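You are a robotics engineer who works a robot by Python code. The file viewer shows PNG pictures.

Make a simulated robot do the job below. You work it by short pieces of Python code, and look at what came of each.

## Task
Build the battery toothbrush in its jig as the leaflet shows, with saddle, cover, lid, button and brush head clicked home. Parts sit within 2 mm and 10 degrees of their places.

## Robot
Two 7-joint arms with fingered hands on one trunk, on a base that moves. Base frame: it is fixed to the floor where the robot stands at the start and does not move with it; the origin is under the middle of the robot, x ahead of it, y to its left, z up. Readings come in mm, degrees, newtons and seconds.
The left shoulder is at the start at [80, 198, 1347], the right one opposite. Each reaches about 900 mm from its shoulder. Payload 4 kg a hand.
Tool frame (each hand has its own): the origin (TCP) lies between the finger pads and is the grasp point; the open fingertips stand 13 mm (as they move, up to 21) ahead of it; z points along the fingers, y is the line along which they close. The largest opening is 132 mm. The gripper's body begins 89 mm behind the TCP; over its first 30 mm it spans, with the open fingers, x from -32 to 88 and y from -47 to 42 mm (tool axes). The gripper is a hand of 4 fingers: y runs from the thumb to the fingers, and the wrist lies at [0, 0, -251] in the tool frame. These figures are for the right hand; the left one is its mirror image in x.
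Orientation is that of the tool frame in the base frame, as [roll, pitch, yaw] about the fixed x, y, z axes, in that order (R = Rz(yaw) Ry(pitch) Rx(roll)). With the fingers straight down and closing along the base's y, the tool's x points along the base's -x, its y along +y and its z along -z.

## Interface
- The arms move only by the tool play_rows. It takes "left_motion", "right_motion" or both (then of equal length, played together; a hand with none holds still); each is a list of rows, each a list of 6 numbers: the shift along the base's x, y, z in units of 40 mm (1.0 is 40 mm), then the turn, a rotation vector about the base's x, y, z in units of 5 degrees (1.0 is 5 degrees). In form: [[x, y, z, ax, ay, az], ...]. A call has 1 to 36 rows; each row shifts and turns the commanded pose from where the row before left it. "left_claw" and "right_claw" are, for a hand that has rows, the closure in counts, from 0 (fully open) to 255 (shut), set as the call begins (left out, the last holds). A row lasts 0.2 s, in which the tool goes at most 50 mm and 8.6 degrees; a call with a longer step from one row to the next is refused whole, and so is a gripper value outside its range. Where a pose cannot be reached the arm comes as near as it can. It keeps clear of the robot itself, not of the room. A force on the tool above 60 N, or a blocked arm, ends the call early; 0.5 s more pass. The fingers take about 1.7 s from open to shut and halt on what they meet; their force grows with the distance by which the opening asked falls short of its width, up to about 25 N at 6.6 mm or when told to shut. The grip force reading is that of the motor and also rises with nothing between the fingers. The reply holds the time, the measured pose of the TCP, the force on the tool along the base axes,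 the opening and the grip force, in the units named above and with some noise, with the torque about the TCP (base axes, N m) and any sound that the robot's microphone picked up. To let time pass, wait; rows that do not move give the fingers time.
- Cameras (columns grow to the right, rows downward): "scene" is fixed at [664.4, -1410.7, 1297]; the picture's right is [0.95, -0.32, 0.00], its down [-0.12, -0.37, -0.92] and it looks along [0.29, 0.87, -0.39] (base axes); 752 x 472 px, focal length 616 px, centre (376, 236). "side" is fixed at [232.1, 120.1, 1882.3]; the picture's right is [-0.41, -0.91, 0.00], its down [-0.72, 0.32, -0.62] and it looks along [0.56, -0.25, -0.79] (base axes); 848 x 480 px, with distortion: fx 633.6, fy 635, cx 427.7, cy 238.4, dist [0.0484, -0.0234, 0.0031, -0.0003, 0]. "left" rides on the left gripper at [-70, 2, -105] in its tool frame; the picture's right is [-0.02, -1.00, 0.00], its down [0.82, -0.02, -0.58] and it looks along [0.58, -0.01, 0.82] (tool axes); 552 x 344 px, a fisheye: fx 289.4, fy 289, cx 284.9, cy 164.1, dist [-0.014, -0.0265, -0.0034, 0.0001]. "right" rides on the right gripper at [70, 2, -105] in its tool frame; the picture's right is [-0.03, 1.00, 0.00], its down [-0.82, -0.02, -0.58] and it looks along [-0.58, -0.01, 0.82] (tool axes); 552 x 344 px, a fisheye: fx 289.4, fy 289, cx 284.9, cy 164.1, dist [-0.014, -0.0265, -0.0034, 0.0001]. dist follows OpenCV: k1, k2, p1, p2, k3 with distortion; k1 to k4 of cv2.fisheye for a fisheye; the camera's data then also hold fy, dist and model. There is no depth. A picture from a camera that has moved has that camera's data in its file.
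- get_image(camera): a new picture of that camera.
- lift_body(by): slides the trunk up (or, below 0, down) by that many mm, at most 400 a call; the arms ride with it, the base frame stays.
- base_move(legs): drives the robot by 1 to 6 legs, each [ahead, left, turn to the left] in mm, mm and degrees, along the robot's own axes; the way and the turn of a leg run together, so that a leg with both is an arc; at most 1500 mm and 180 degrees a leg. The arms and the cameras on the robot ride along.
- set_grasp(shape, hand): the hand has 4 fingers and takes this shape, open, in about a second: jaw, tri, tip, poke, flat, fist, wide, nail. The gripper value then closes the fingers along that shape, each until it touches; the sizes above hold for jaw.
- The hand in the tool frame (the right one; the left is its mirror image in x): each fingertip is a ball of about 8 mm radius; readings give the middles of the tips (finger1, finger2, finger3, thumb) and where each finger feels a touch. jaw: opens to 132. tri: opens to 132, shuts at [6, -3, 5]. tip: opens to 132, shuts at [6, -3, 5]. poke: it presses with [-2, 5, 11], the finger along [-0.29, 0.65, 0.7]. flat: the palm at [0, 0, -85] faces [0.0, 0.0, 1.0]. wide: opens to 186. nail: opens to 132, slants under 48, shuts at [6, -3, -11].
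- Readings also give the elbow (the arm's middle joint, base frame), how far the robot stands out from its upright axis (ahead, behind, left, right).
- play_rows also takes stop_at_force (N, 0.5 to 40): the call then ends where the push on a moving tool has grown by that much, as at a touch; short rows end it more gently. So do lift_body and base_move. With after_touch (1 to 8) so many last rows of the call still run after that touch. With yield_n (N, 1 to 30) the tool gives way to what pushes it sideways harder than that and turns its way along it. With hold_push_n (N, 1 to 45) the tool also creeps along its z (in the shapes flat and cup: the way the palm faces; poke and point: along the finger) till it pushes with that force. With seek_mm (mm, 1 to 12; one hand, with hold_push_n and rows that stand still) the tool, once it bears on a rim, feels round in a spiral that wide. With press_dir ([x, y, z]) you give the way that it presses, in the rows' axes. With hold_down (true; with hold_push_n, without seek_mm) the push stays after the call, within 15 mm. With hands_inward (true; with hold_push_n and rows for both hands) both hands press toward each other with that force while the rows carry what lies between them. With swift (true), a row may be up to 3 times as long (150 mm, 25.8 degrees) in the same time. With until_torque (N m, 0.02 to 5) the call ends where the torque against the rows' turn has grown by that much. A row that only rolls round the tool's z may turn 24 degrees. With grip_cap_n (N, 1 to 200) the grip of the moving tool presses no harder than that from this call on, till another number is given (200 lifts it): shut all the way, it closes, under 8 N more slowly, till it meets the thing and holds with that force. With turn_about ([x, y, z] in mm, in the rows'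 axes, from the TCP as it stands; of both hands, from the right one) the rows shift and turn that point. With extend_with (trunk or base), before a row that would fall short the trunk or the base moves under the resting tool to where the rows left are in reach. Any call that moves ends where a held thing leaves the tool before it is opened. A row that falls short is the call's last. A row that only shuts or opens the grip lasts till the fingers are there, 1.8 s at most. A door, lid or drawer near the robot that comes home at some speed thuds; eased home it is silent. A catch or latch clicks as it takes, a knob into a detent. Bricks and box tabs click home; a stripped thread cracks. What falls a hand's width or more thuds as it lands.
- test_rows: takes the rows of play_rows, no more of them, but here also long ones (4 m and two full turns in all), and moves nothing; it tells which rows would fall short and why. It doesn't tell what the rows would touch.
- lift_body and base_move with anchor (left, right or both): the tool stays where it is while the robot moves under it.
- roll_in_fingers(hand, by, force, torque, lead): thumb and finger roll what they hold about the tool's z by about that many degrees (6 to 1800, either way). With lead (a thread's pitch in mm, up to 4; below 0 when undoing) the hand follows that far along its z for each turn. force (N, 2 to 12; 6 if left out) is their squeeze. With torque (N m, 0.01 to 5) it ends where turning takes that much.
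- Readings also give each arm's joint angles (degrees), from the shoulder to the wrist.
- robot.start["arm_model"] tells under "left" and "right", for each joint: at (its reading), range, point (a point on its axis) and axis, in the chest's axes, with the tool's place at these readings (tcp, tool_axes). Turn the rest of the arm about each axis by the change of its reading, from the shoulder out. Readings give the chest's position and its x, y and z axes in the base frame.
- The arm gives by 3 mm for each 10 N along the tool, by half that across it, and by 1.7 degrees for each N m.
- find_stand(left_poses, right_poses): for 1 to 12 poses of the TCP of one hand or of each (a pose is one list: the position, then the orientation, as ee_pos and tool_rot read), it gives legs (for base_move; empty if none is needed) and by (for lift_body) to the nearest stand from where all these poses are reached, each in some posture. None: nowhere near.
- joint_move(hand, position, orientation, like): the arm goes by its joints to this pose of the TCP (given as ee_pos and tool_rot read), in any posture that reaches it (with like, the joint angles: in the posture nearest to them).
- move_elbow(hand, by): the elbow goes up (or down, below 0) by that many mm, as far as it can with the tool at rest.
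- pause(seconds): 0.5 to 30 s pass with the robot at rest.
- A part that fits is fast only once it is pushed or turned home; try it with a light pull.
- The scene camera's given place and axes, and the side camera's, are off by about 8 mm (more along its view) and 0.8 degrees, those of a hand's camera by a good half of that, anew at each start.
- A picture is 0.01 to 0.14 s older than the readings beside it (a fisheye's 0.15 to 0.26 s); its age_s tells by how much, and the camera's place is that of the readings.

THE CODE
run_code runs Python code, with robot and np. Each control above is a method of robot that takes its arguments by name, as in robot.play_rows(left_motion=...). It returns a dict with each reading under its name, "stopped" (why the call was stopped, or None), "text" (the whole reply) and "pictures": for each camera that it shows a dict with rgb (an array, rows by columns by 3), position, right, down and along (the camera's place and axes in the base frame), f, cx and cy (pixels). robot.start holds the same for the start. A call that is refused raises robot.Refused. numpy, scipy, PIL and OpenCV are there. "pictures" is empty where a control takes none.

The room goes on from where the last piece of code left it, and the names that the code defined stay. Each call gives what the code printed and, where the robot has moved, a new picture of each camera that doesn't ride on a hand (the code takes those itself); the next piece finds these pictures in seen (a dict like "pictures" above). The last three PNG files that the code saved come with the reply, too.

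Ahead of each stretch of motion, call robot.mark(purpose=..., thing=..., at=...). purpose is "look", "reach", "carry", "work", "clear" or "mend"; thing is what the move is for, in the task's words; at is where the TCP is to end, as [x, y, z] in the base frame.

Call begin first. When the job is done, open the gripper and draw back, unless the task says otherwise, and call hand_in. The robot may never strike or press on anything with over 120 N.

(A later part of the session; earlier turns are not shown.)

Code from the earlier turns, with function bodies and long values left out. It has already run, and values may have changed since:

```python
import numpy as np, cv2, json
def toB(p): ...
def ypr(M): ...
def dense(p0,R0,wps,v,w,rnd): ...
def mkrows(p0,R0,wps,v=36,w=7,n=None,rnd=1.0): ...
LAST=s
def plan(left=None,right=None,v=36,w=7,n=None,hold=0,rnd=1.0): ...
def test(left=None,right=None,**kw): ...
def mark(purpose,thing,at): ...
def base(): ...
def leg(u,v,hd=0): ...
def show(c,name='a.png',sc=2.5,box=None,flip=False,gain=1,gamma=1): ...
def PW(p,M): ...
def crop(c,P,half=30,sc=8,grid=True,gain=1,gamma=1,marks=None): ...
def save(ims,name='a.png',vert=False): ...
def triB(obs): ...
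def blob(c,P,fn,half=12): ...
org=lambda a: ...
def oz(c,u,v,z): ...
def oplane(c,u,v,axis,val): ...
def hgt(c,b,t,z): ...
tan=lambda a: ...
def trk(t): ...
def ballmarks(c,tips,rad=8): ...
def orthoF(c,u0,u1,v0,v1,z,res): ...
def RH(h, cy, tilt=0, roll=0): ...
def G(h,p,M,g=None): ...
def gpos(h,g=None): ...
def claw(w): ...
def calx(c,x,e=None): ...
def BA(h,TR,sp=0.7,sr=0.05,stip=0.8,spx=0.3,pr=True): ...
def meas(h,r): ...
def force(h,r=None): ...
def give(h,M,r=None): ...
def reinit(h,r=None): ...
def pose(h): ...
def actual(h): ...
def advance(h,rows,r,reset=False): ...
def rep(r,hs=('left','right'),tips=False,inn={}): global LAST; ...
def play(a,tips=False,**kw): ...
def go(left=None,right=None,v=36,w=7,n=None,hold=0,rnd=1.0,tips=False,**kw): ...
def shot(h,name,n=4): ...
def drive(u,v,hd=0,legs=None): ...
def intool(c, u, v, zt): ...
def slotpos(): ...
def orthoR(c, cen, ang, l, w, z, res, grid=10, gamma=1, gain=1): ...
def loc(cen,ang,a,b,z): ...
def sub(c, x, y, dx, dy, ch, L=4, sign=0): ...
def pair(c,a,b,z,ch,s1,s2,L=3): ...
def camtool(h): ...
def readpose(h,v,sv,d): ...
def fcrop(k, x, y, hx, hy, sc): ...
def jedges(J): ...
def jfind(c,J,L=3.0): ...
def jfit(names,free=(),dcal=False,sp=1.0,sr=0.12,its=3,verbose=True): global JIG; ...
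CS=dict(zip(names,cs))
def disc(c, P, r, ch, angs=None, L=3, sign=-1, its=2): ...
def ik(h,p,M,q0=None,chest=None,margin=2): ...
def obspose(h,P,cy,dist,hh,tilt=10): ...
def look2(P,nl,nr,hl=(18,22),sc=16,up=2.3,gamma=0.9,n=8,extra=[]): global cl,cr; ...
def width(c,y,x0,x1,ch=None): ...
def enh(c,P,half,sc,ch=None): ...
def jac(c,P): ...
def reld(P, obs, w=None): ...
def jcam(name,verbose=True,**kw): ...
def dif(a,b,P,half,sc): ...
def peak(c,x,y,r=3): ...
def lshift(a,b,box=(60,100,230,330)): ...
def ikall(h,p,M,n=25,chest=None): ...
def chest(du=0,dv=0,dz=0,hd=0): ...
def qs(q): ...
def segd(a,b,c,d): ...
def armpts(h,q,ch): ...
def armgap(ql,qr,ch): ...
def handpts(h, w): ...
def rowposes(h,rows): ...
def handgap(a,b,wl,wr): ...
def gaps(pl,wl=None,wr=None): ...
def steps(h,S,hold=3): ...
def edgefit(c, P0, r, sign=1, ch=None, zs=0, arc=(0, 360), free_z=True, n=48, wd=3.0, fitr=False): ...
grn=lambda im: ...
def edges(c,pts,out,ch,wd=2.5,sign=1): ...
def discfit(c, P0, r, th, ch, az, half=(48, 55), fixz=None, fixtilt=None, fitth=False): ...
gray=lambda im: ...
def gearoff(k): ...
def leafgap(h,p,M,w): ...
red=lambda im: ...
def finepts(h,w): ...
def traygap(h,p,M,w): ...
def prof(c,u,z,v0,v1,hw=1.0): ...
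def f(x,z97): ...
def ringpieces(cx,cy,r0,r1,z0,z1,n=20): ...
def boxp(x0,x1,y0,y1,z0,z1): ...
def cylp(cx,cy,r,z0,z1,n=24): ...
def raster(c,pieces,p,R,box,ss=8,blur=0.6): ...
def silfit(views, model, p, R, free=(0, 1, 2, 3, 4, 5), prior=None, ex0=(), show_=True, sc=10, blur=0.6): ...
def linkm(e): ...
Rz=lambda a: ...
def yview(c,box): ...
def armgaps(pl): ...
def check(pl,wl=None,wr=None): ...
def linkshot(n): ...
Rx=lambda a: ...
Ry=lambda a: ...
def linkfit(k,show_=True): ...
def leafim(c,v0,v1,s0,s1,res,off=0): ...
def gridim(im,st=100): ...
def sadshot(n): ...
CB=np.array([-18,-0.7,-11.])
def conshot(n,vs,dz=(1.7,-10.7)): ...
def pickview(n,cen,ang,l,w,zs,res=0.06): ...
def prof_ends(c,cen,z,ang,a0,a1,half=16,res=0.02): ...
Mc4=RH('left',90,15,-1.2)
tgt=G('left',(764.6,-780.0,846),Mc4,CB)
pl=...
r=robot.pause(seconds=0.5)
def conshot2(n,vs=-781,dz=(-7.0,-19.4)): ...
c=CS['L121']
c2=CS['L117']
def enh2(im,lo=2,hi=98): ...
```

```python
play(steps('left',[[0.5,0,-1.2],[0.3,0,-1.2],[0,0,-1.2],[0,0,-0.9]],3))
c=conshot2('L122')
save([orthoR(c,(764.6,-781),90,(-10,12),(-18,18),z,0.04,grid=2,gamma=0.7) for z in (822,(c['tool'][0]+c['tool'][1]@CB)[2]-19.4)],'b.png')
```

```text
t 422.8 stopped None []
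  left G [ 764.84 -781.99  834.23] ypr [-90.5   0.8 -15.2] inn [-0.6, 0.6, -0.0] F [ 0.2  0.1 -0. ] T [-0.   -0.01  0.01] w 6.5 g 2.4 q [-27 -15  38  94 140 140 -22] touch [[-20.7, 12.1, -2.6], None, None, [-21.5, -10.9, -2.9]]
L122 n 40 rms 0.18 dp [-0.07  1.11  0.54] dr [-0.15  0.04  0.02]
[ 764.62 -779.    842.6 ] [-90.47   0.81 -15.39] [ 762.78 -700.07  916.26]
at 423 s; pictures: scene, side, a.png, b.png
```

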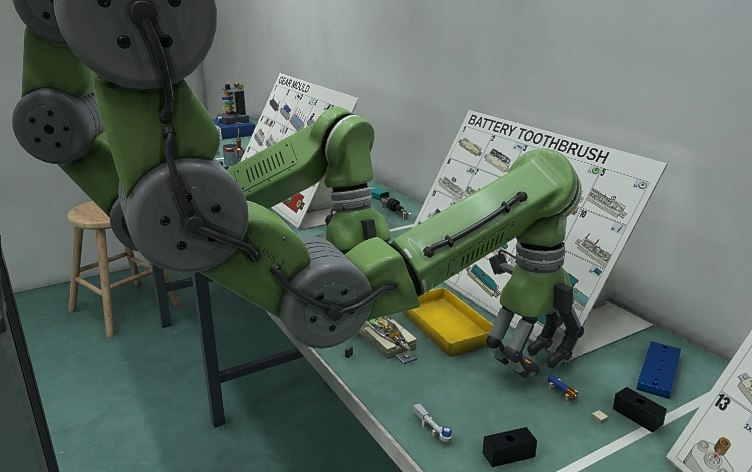

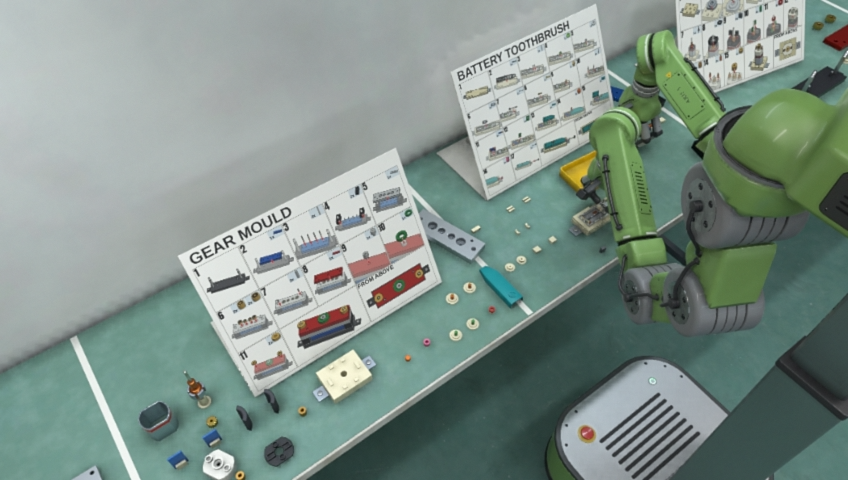

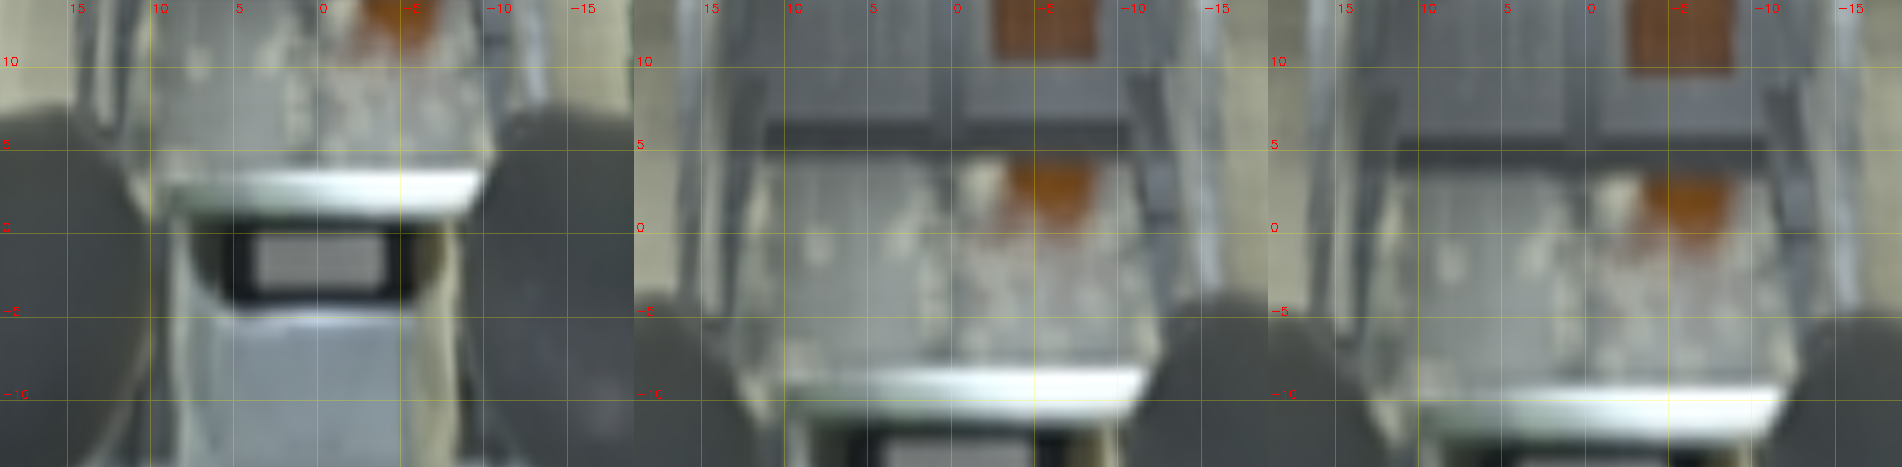

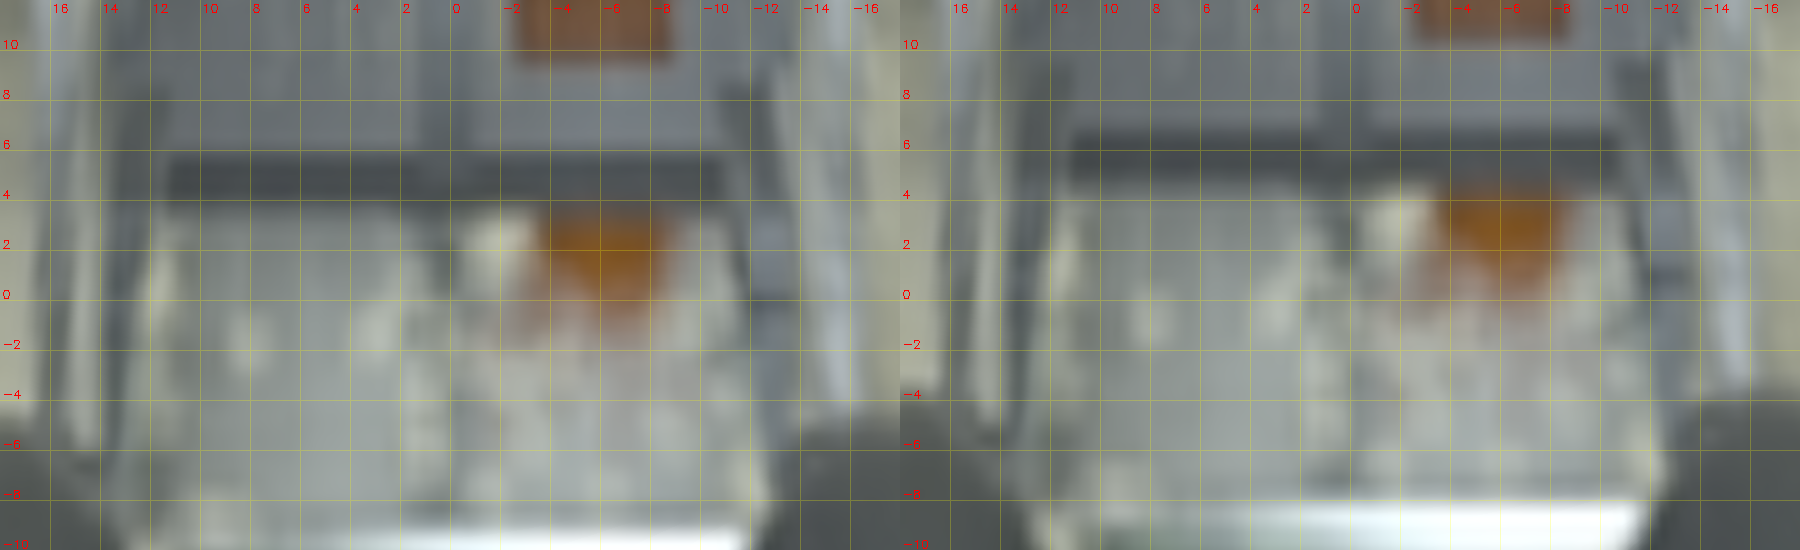

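```python
mark('work','contact plate',G('left',(765,-780,834.5),Mc4,CB)[0])
play(steps('left',[[0.5,-0.6,-0.1],[0.1,-0.4,-0.3],[0,0,-0.4]],3))
c=conshot2('L123')
save([orthoR(c,(764.6,-781),90,(-10,12),(-18,18),z,0.04,grid=2,gamma=0.7) for z in (822,(c['tool'][0]+c['tool'][1]@CB)[2]-19.4)],'b.png')
```

```text
t 424.1 stopped None []
  left G [ 765.46 -783.25  833.27] ypr [-90.5   0.8 -15.2] inn [0.1, -0.8, -0.5] F [-0.4 -0.2 -0.2] T [0.   0.02 0.  ] w 6.1 g 3.2 q [-28 -14  38  93 140 139 -21] touch [[-20.8, 11.6, -2.4], None, None, [-21.1, -10.5, -3.3]]
L123 n 39 rms 0.21 dp [0.35 0.63 0.7 ] dr [-0.11 -0.29 -0.04]
[ 766.01 -780.69  841.75] [-90.59   1.1  -15.34] [ 763.82 -701.83  915.47]
at 424 s; pictures: scene, side, a.png, b.png
```

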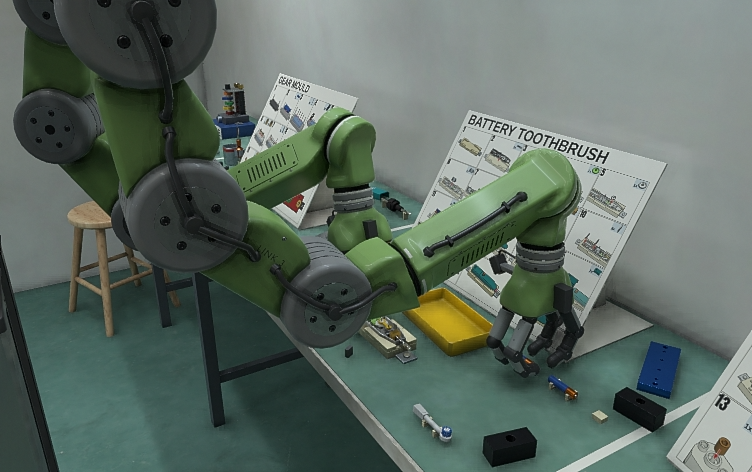

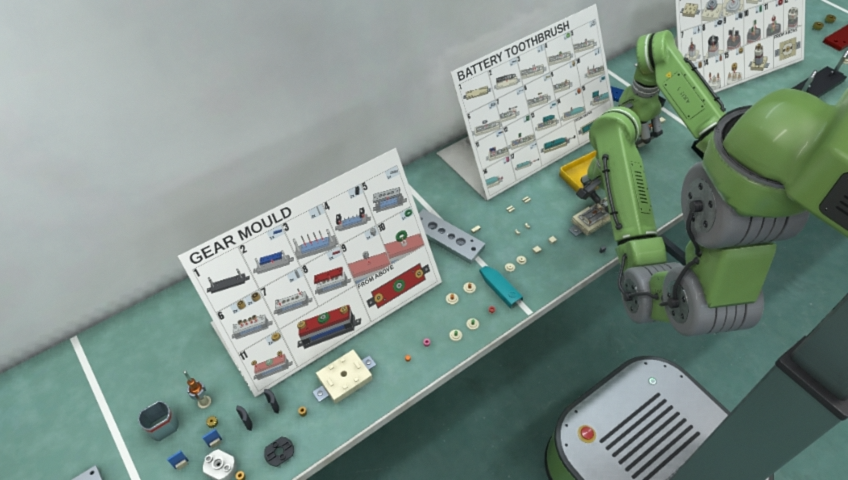

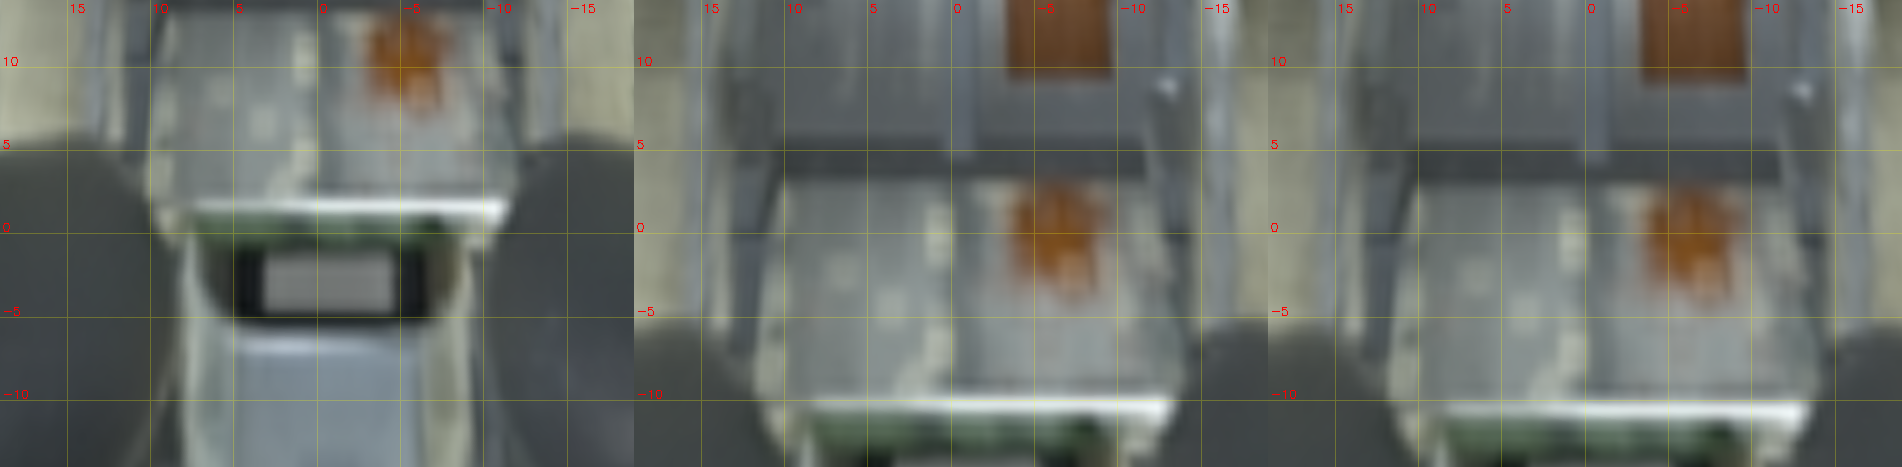

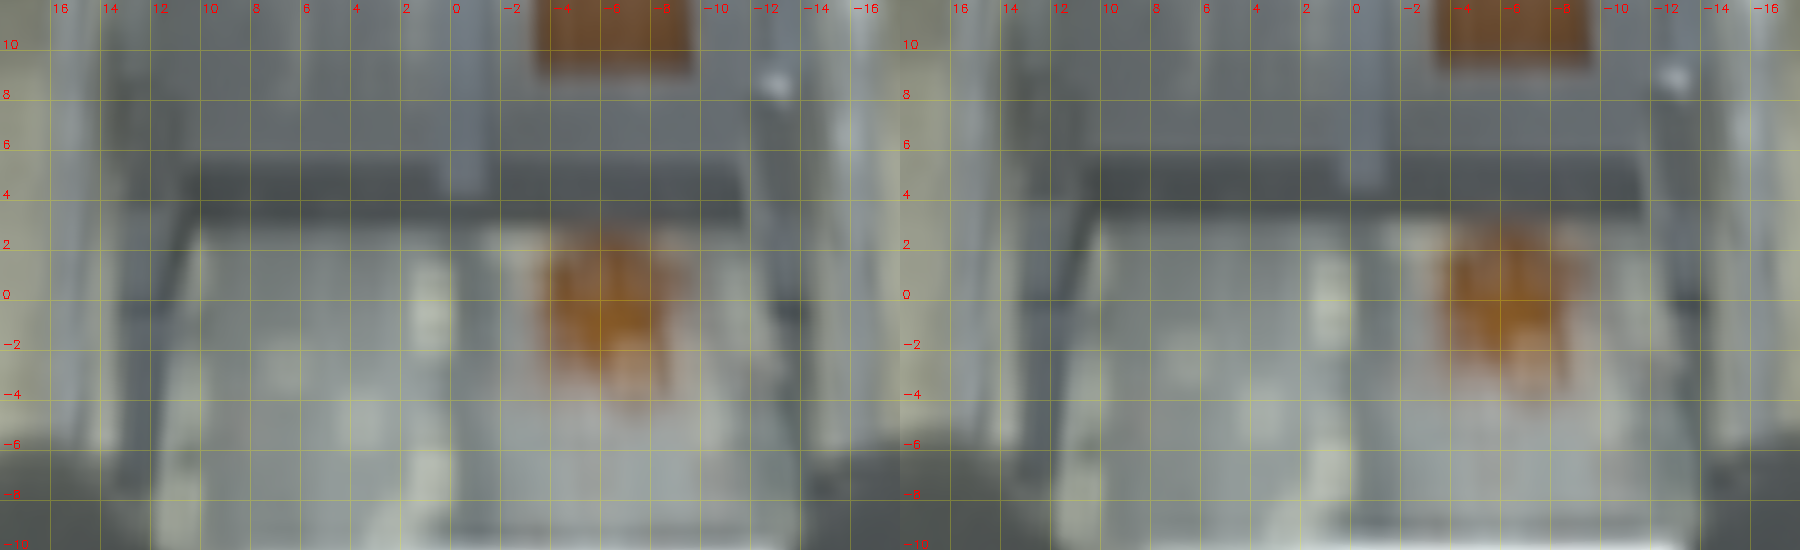

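```python
play(steps('left',[[-0.1,0,-0.6],[-0.1,0,-0.6],[0,0,-0.6],[0,0,-0.6]],3))
c=conshot2('L124')
save([orthoR(c,(764.6,-781),90,(-10,12),(-18,18),z,0.04,grid=2,gamma=0.7) for z in (822,(c['tool'][0]+c['tool'][1]@CB)[2]-19.4)],'b.png')
```

```text
t 425.6 stopped None []
  left G [ 765.37 -783.11  830.75] ypr [-90.5   0.8 -15.2] inn [0.5, 0.6, -0.5] F [-0.1 -0.2 -0.2] T [ 0.01 -0.04 -0.01] w 6.5 g 2.9 q [-28 -14  38  93 141 139 -21] touch [[-21.4, 12.3, -4.0], None, None, [-20.8, -11.5, -3.0]]
L124 n 41 rms 0.17 dp [0.23 0.75 0.87] dr [-0.1  -0.41  0.01]
L124 n 42 rms 0.25 dp [0.97 0.56 0.98] dr [-0. -0. -0.]
[ 766.23 -780.48  839.35] [-90.48   0.82 -15.23] [ 764.38 -701.75  913.22]
at 426 s; pictures: scene, side, a.png, b.png
```

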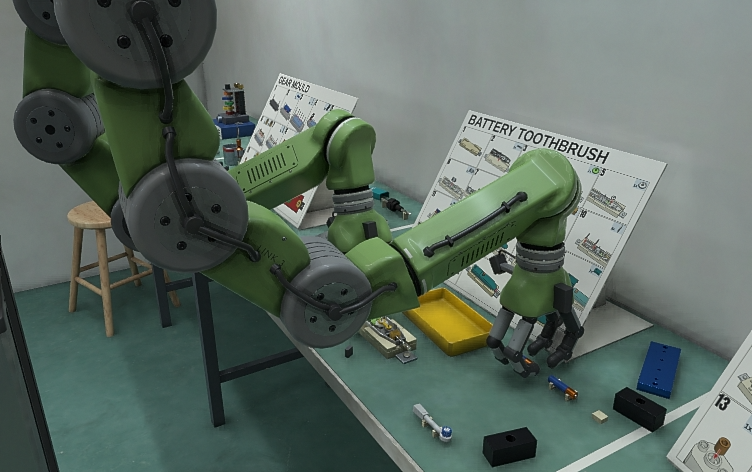

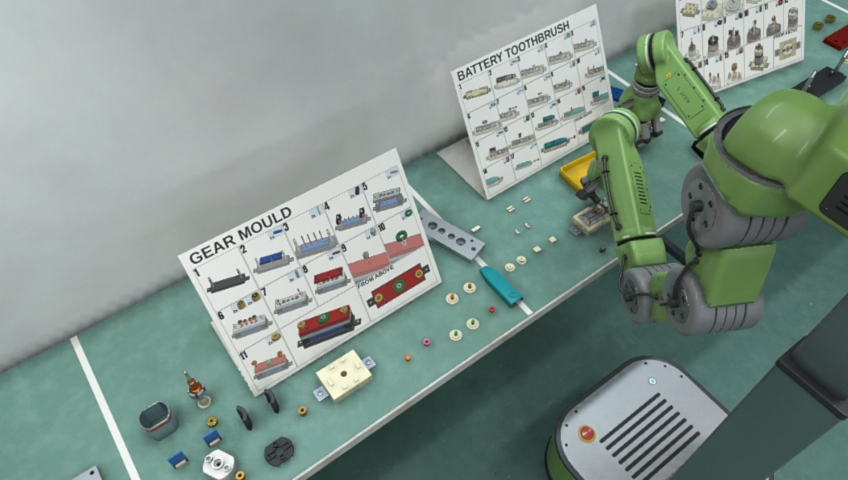

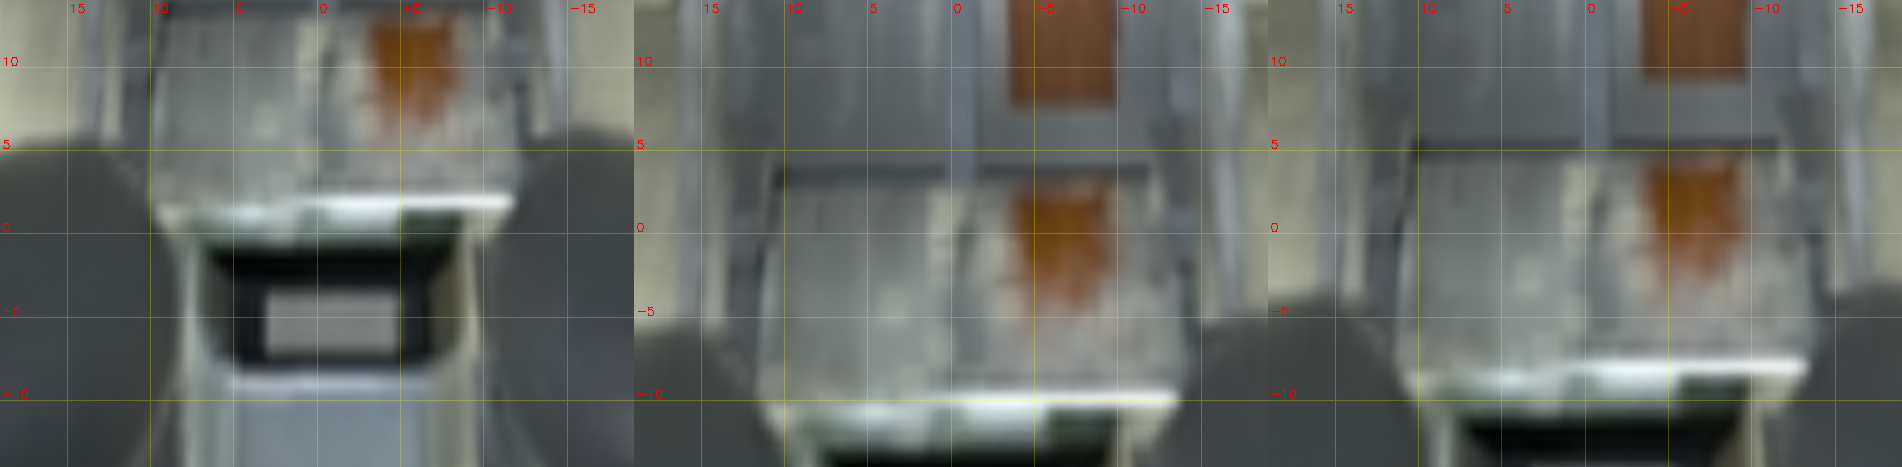

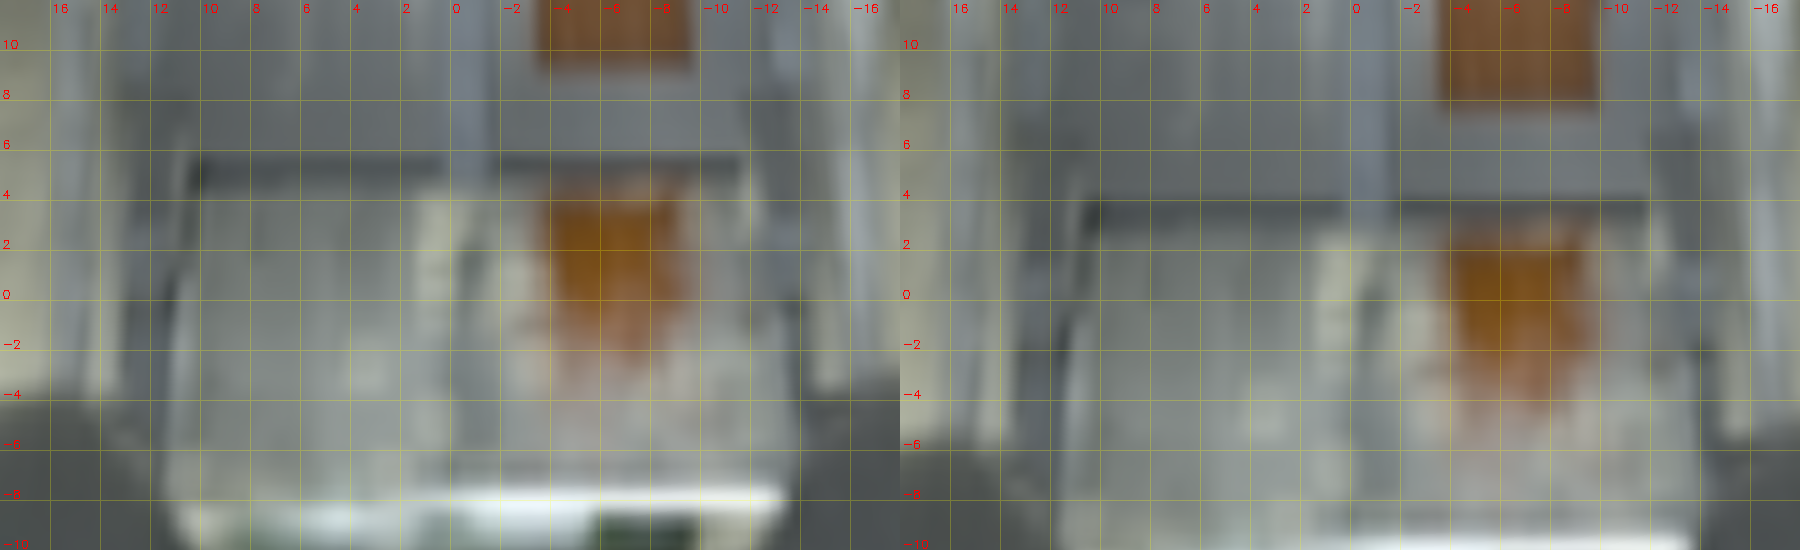

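```python
play(steps('left',[[-0.05,0.05,-0.7]]*8,2),stop_at_force=2.2,tips=True)
c=conshot2('L125')
```

```text
t 428.0 stopped stopped in row 9 (left hand): the force on the tool changed by as much as was asked; the commanded pose now lies on the row's line, as far along as the tool got ["stopped in row 9 (left hand): the force on the tool changed by as much as was asked; the commanded pose now lies on the row's line, as far along as the tool got"]
  left G [ 765.17 -782.41  826.96] ypr [-90.4   0.9 -15.2] inn ([0.2, 0.3, 1.7], 'reset') F [-0.3 -0.8  0. ] T [ 0.02 -0.    0.01] w 6.1 g 4.4 q [-27 -14  37  94 142 138 -20] touch [[-20.1, 12.2, -2.8], None, None, [-21.1, -11.4, -3.2]]
   tips [[-17.5, 17.5, -10.0], [18.1, 6.2, -10.2], [18.2, -5.8, -9.8], [-18.8, -15.9, -10.5]]
L125 n 43 rms 0.21 dp [-0.3   0.84  0.43] dr [-0.19 -0.21 -0.03]
[ 764.97 -779.76  835.28] [-90.54   1.05 -15.35] [ 762.82 -700.87  908.99]
at 429 s; pictures: scene, side, a.png, b.png
```

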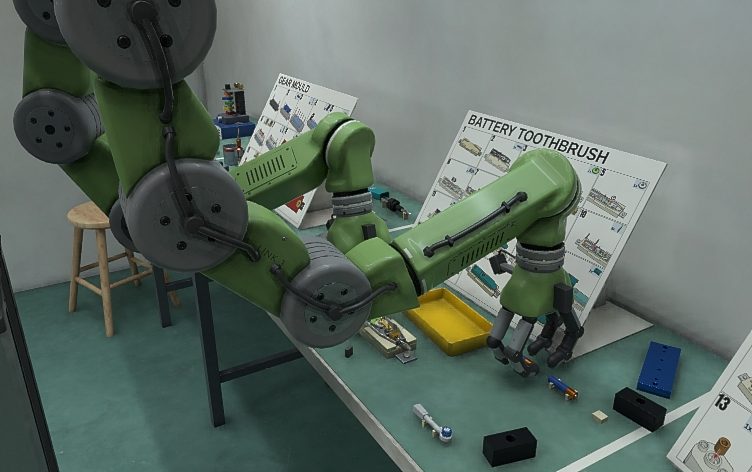

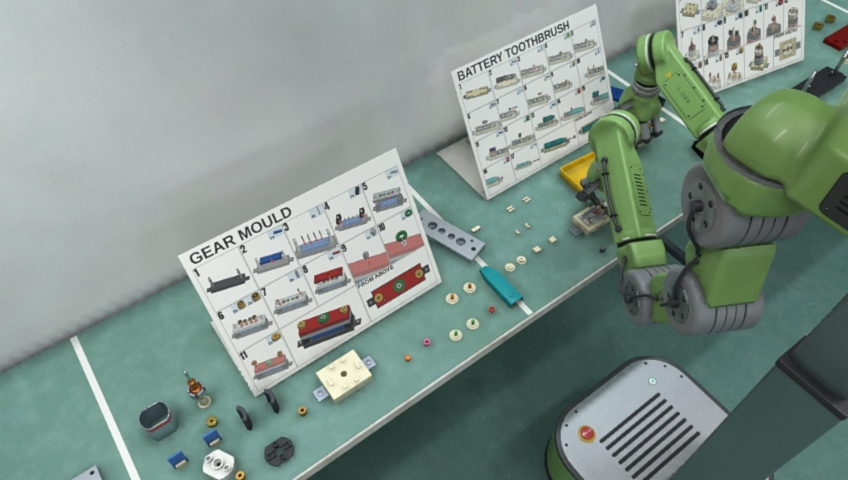

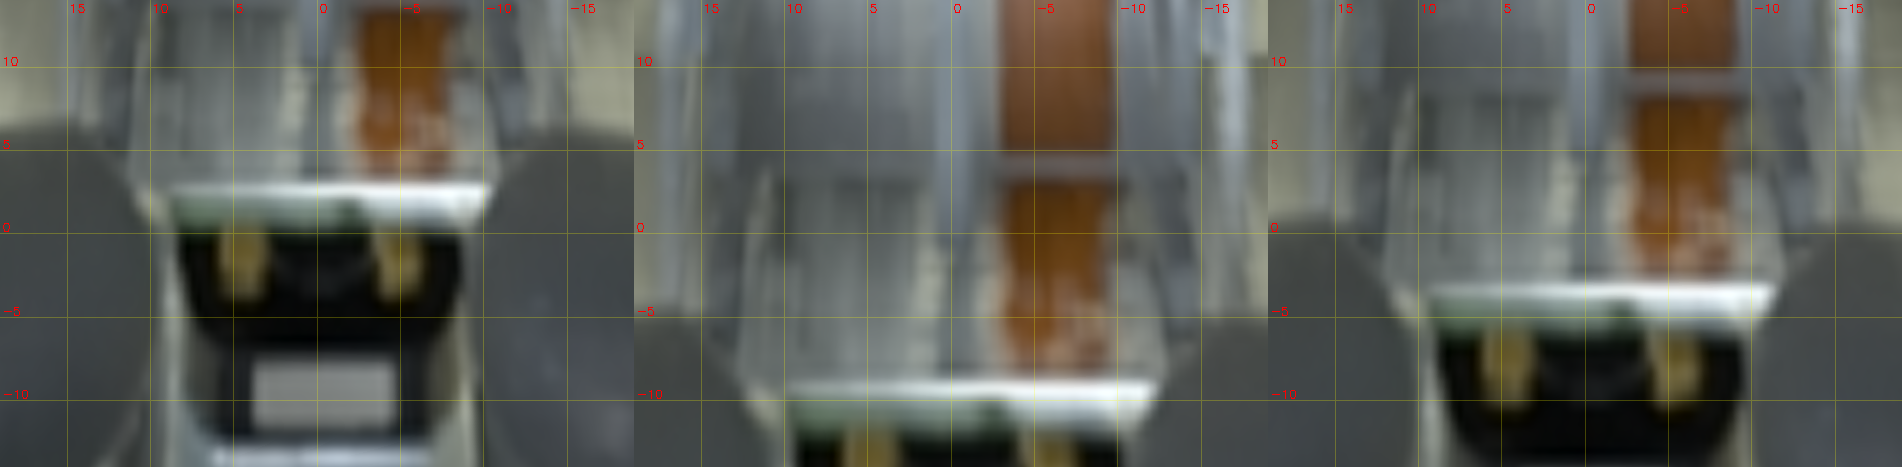

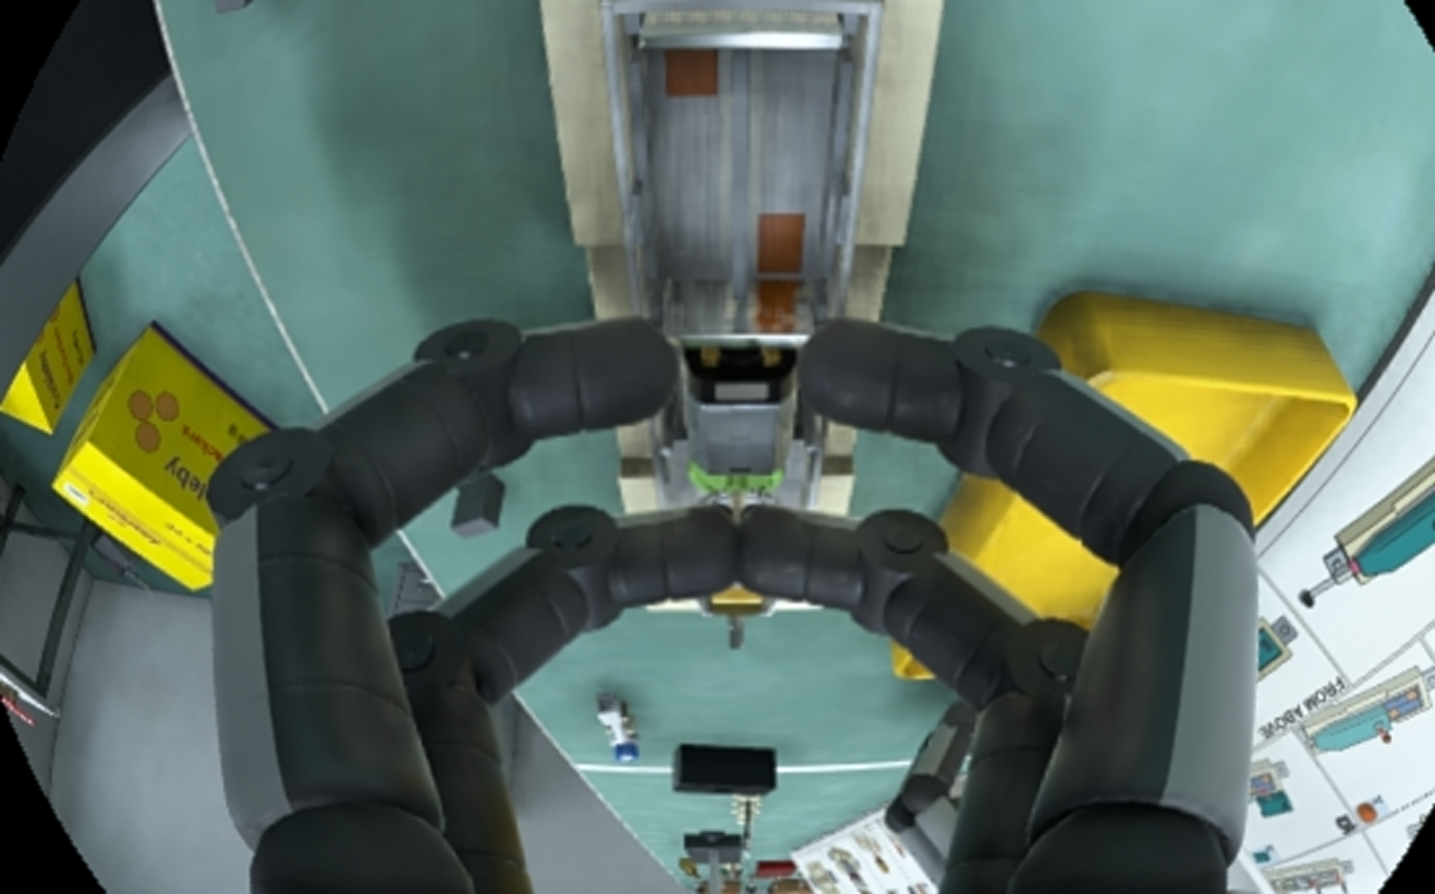

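```python
mark('clear','contact plate',(770,-600,885))
play(steps('left',[],4),left_claw=claw(23))
play(steps('left',[[0,0,3],[0,1,6],[0,4,10],[0,10,10]],1))
shot('left','L126',8);c=jcam('L126')
save([orthoR(c,(764.6,-756),90,(-34,34),(-19,19),z,0.08,grid=5,gamma=0.8) for z in (827.4,822)],'a.png')
save([cv2.resize(c['rgb'],None,fx=2.6,fy=2.6,interpolation=cv2.INTER_CUBIC)],'b.png')
```

```text
t 430.3 stopped None []
  left G [ 765.17 -782.41  826.96] ypr [-90.4   0.9 -15.2] inn [0.0, 0.1, -0.4] F [ 0.2 -0.   0.2] T [-0.    0.04  0.  ] w 22.7 g 0.0 q [-27 -14  37  94 142 138 -20] touch None
t 431.5 stopped None []
  left G [ 764.84 -767.29  855.85] ypr [-90.5   0.9 -15.3] inn [-0.6, 0.2, -0.1] F [-0.3 -0.4 -0.1] T [-0.   -0.01 -0.03] w 22.7 g 0.1 q [-25 -17  44  94 136 146 -28] touch None
L126 n 54 rms 0.17 dp [ 0.69 -2.19 -2.13] dr [-0.03  0.04 -0.01]
at 432 s; pictures: scene, side, a.png, b.png
```

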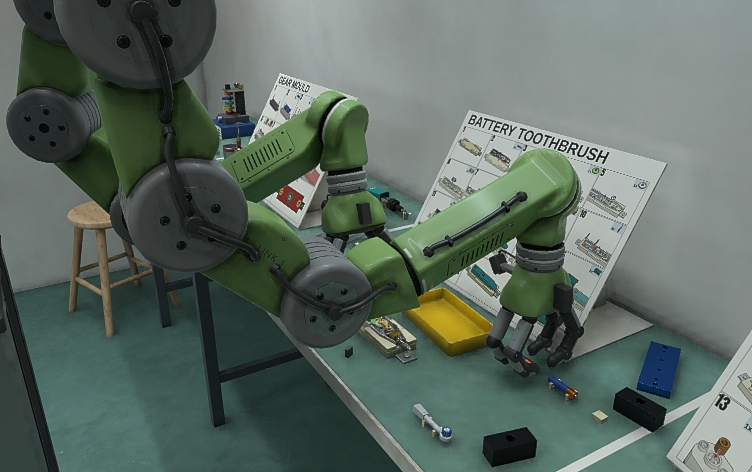

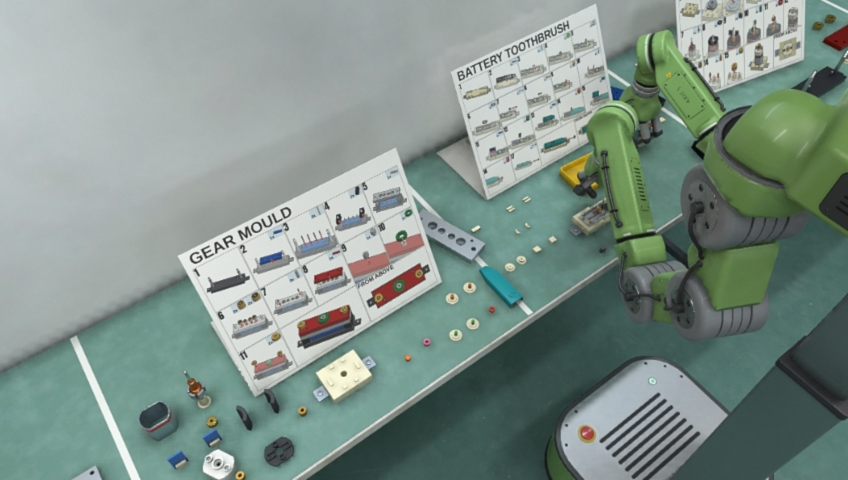

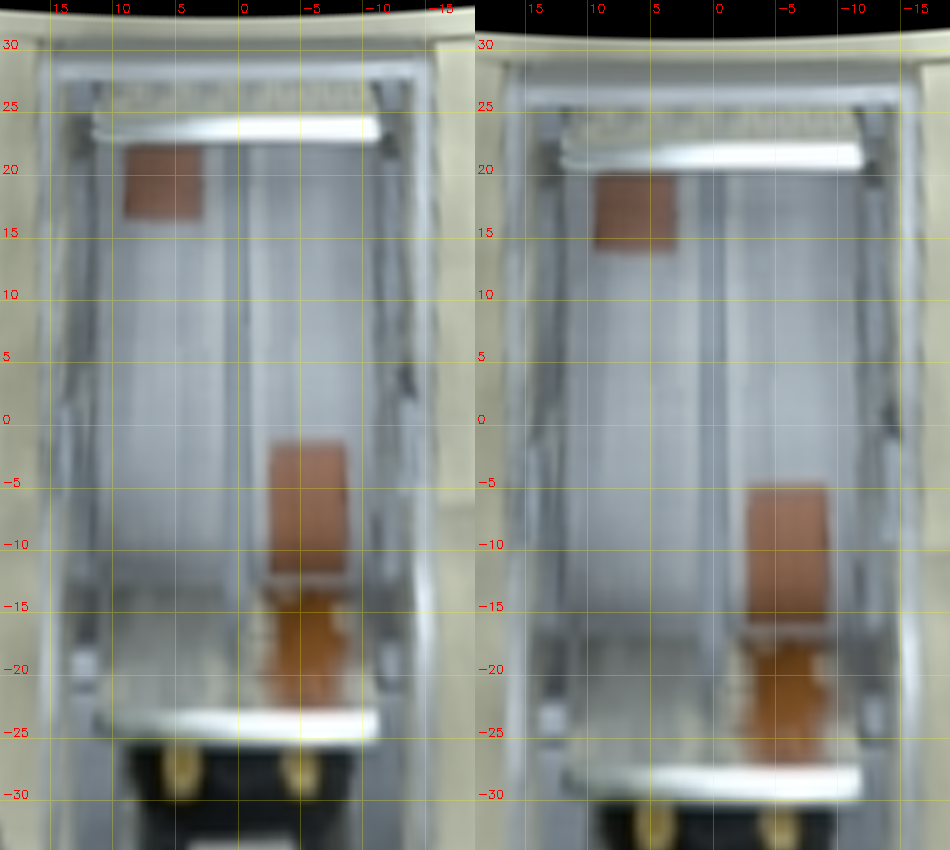

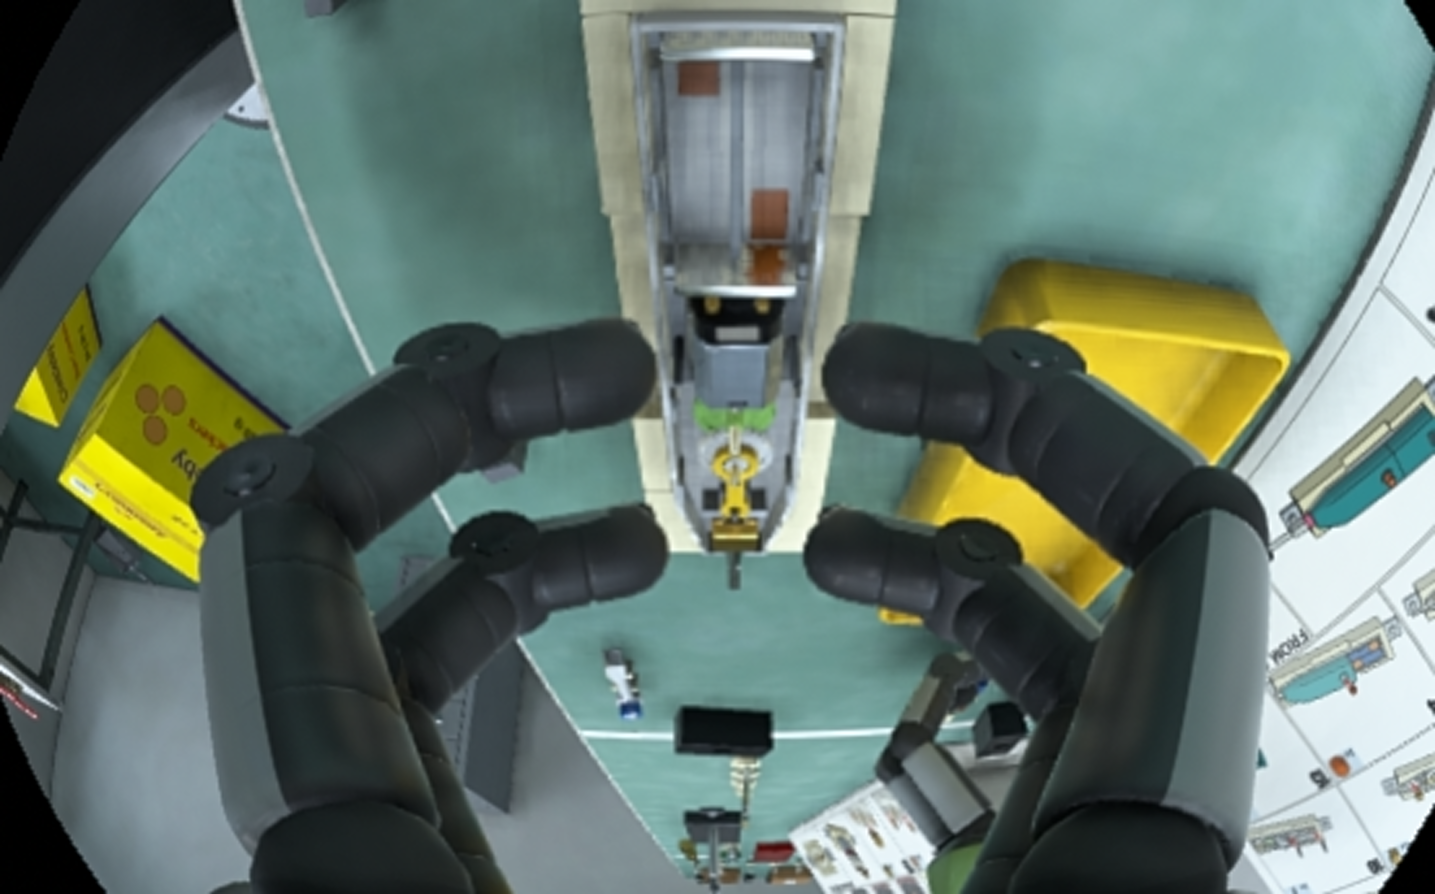

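```python
Mp=RH('left',90,8)
pl=plan(left=[G('left',(763,-700,880),RH('left',90,13)),G('left',(758,-505,868),Mp)],hold=1)
check(pl)
mark('clear','contact plate',G('left',(758,-505,868),Mp)[0])
play(pl)
cL=shot('left','L127',8)
c=shot('right','R107',8);g=gpos('right');print(g,ypr(pose('right')[1]),LAST['right_width'],LAST['right_fingertips'])
save([orthoR(c,(894.3,-997.5),90,(-30,30),(-22,22),z,0.08,grid=5,gamma=0.9) for z in (810,g[2]+7.9)],'a.png')
save([cv2.resize(x['rgb'],None,fx=1.8,fy=1.8,interpolation=cv2.INTER_CUBIC) for x in (c,cL)],'b.png')
```

```text
11 rows; every row is in reach
 hands 144 arms (264, '  16  -38   75   77  123  155  -78', '   4    7   28   75  121  142  119')
  left tray 44.5 leaf 118
t 434.1 stopped None []
  left G [ 758.26 -505.46  867.5 ] ypr [-90.2  -0.1  -8.2] inn [0.3, -0.7, -0.6] F [ 0.4 -0.1  0. ] T [-0.04  0.01 -0.02] w 22.7 g 0.0 q [ 16 -40  78  75 126 151 -76] touch None
[ 894.96 -998.29  811.87] [90.08  0.06 -3.02] 16.0 [[17.8, 16.9, -10.7], [-17.9, 16.5, -11.4], [-18.3, -16.8, -9.8], [18.3, -15.3, -10.8]]
at 434 s; pictures: scene, side, a.png, b.png
```

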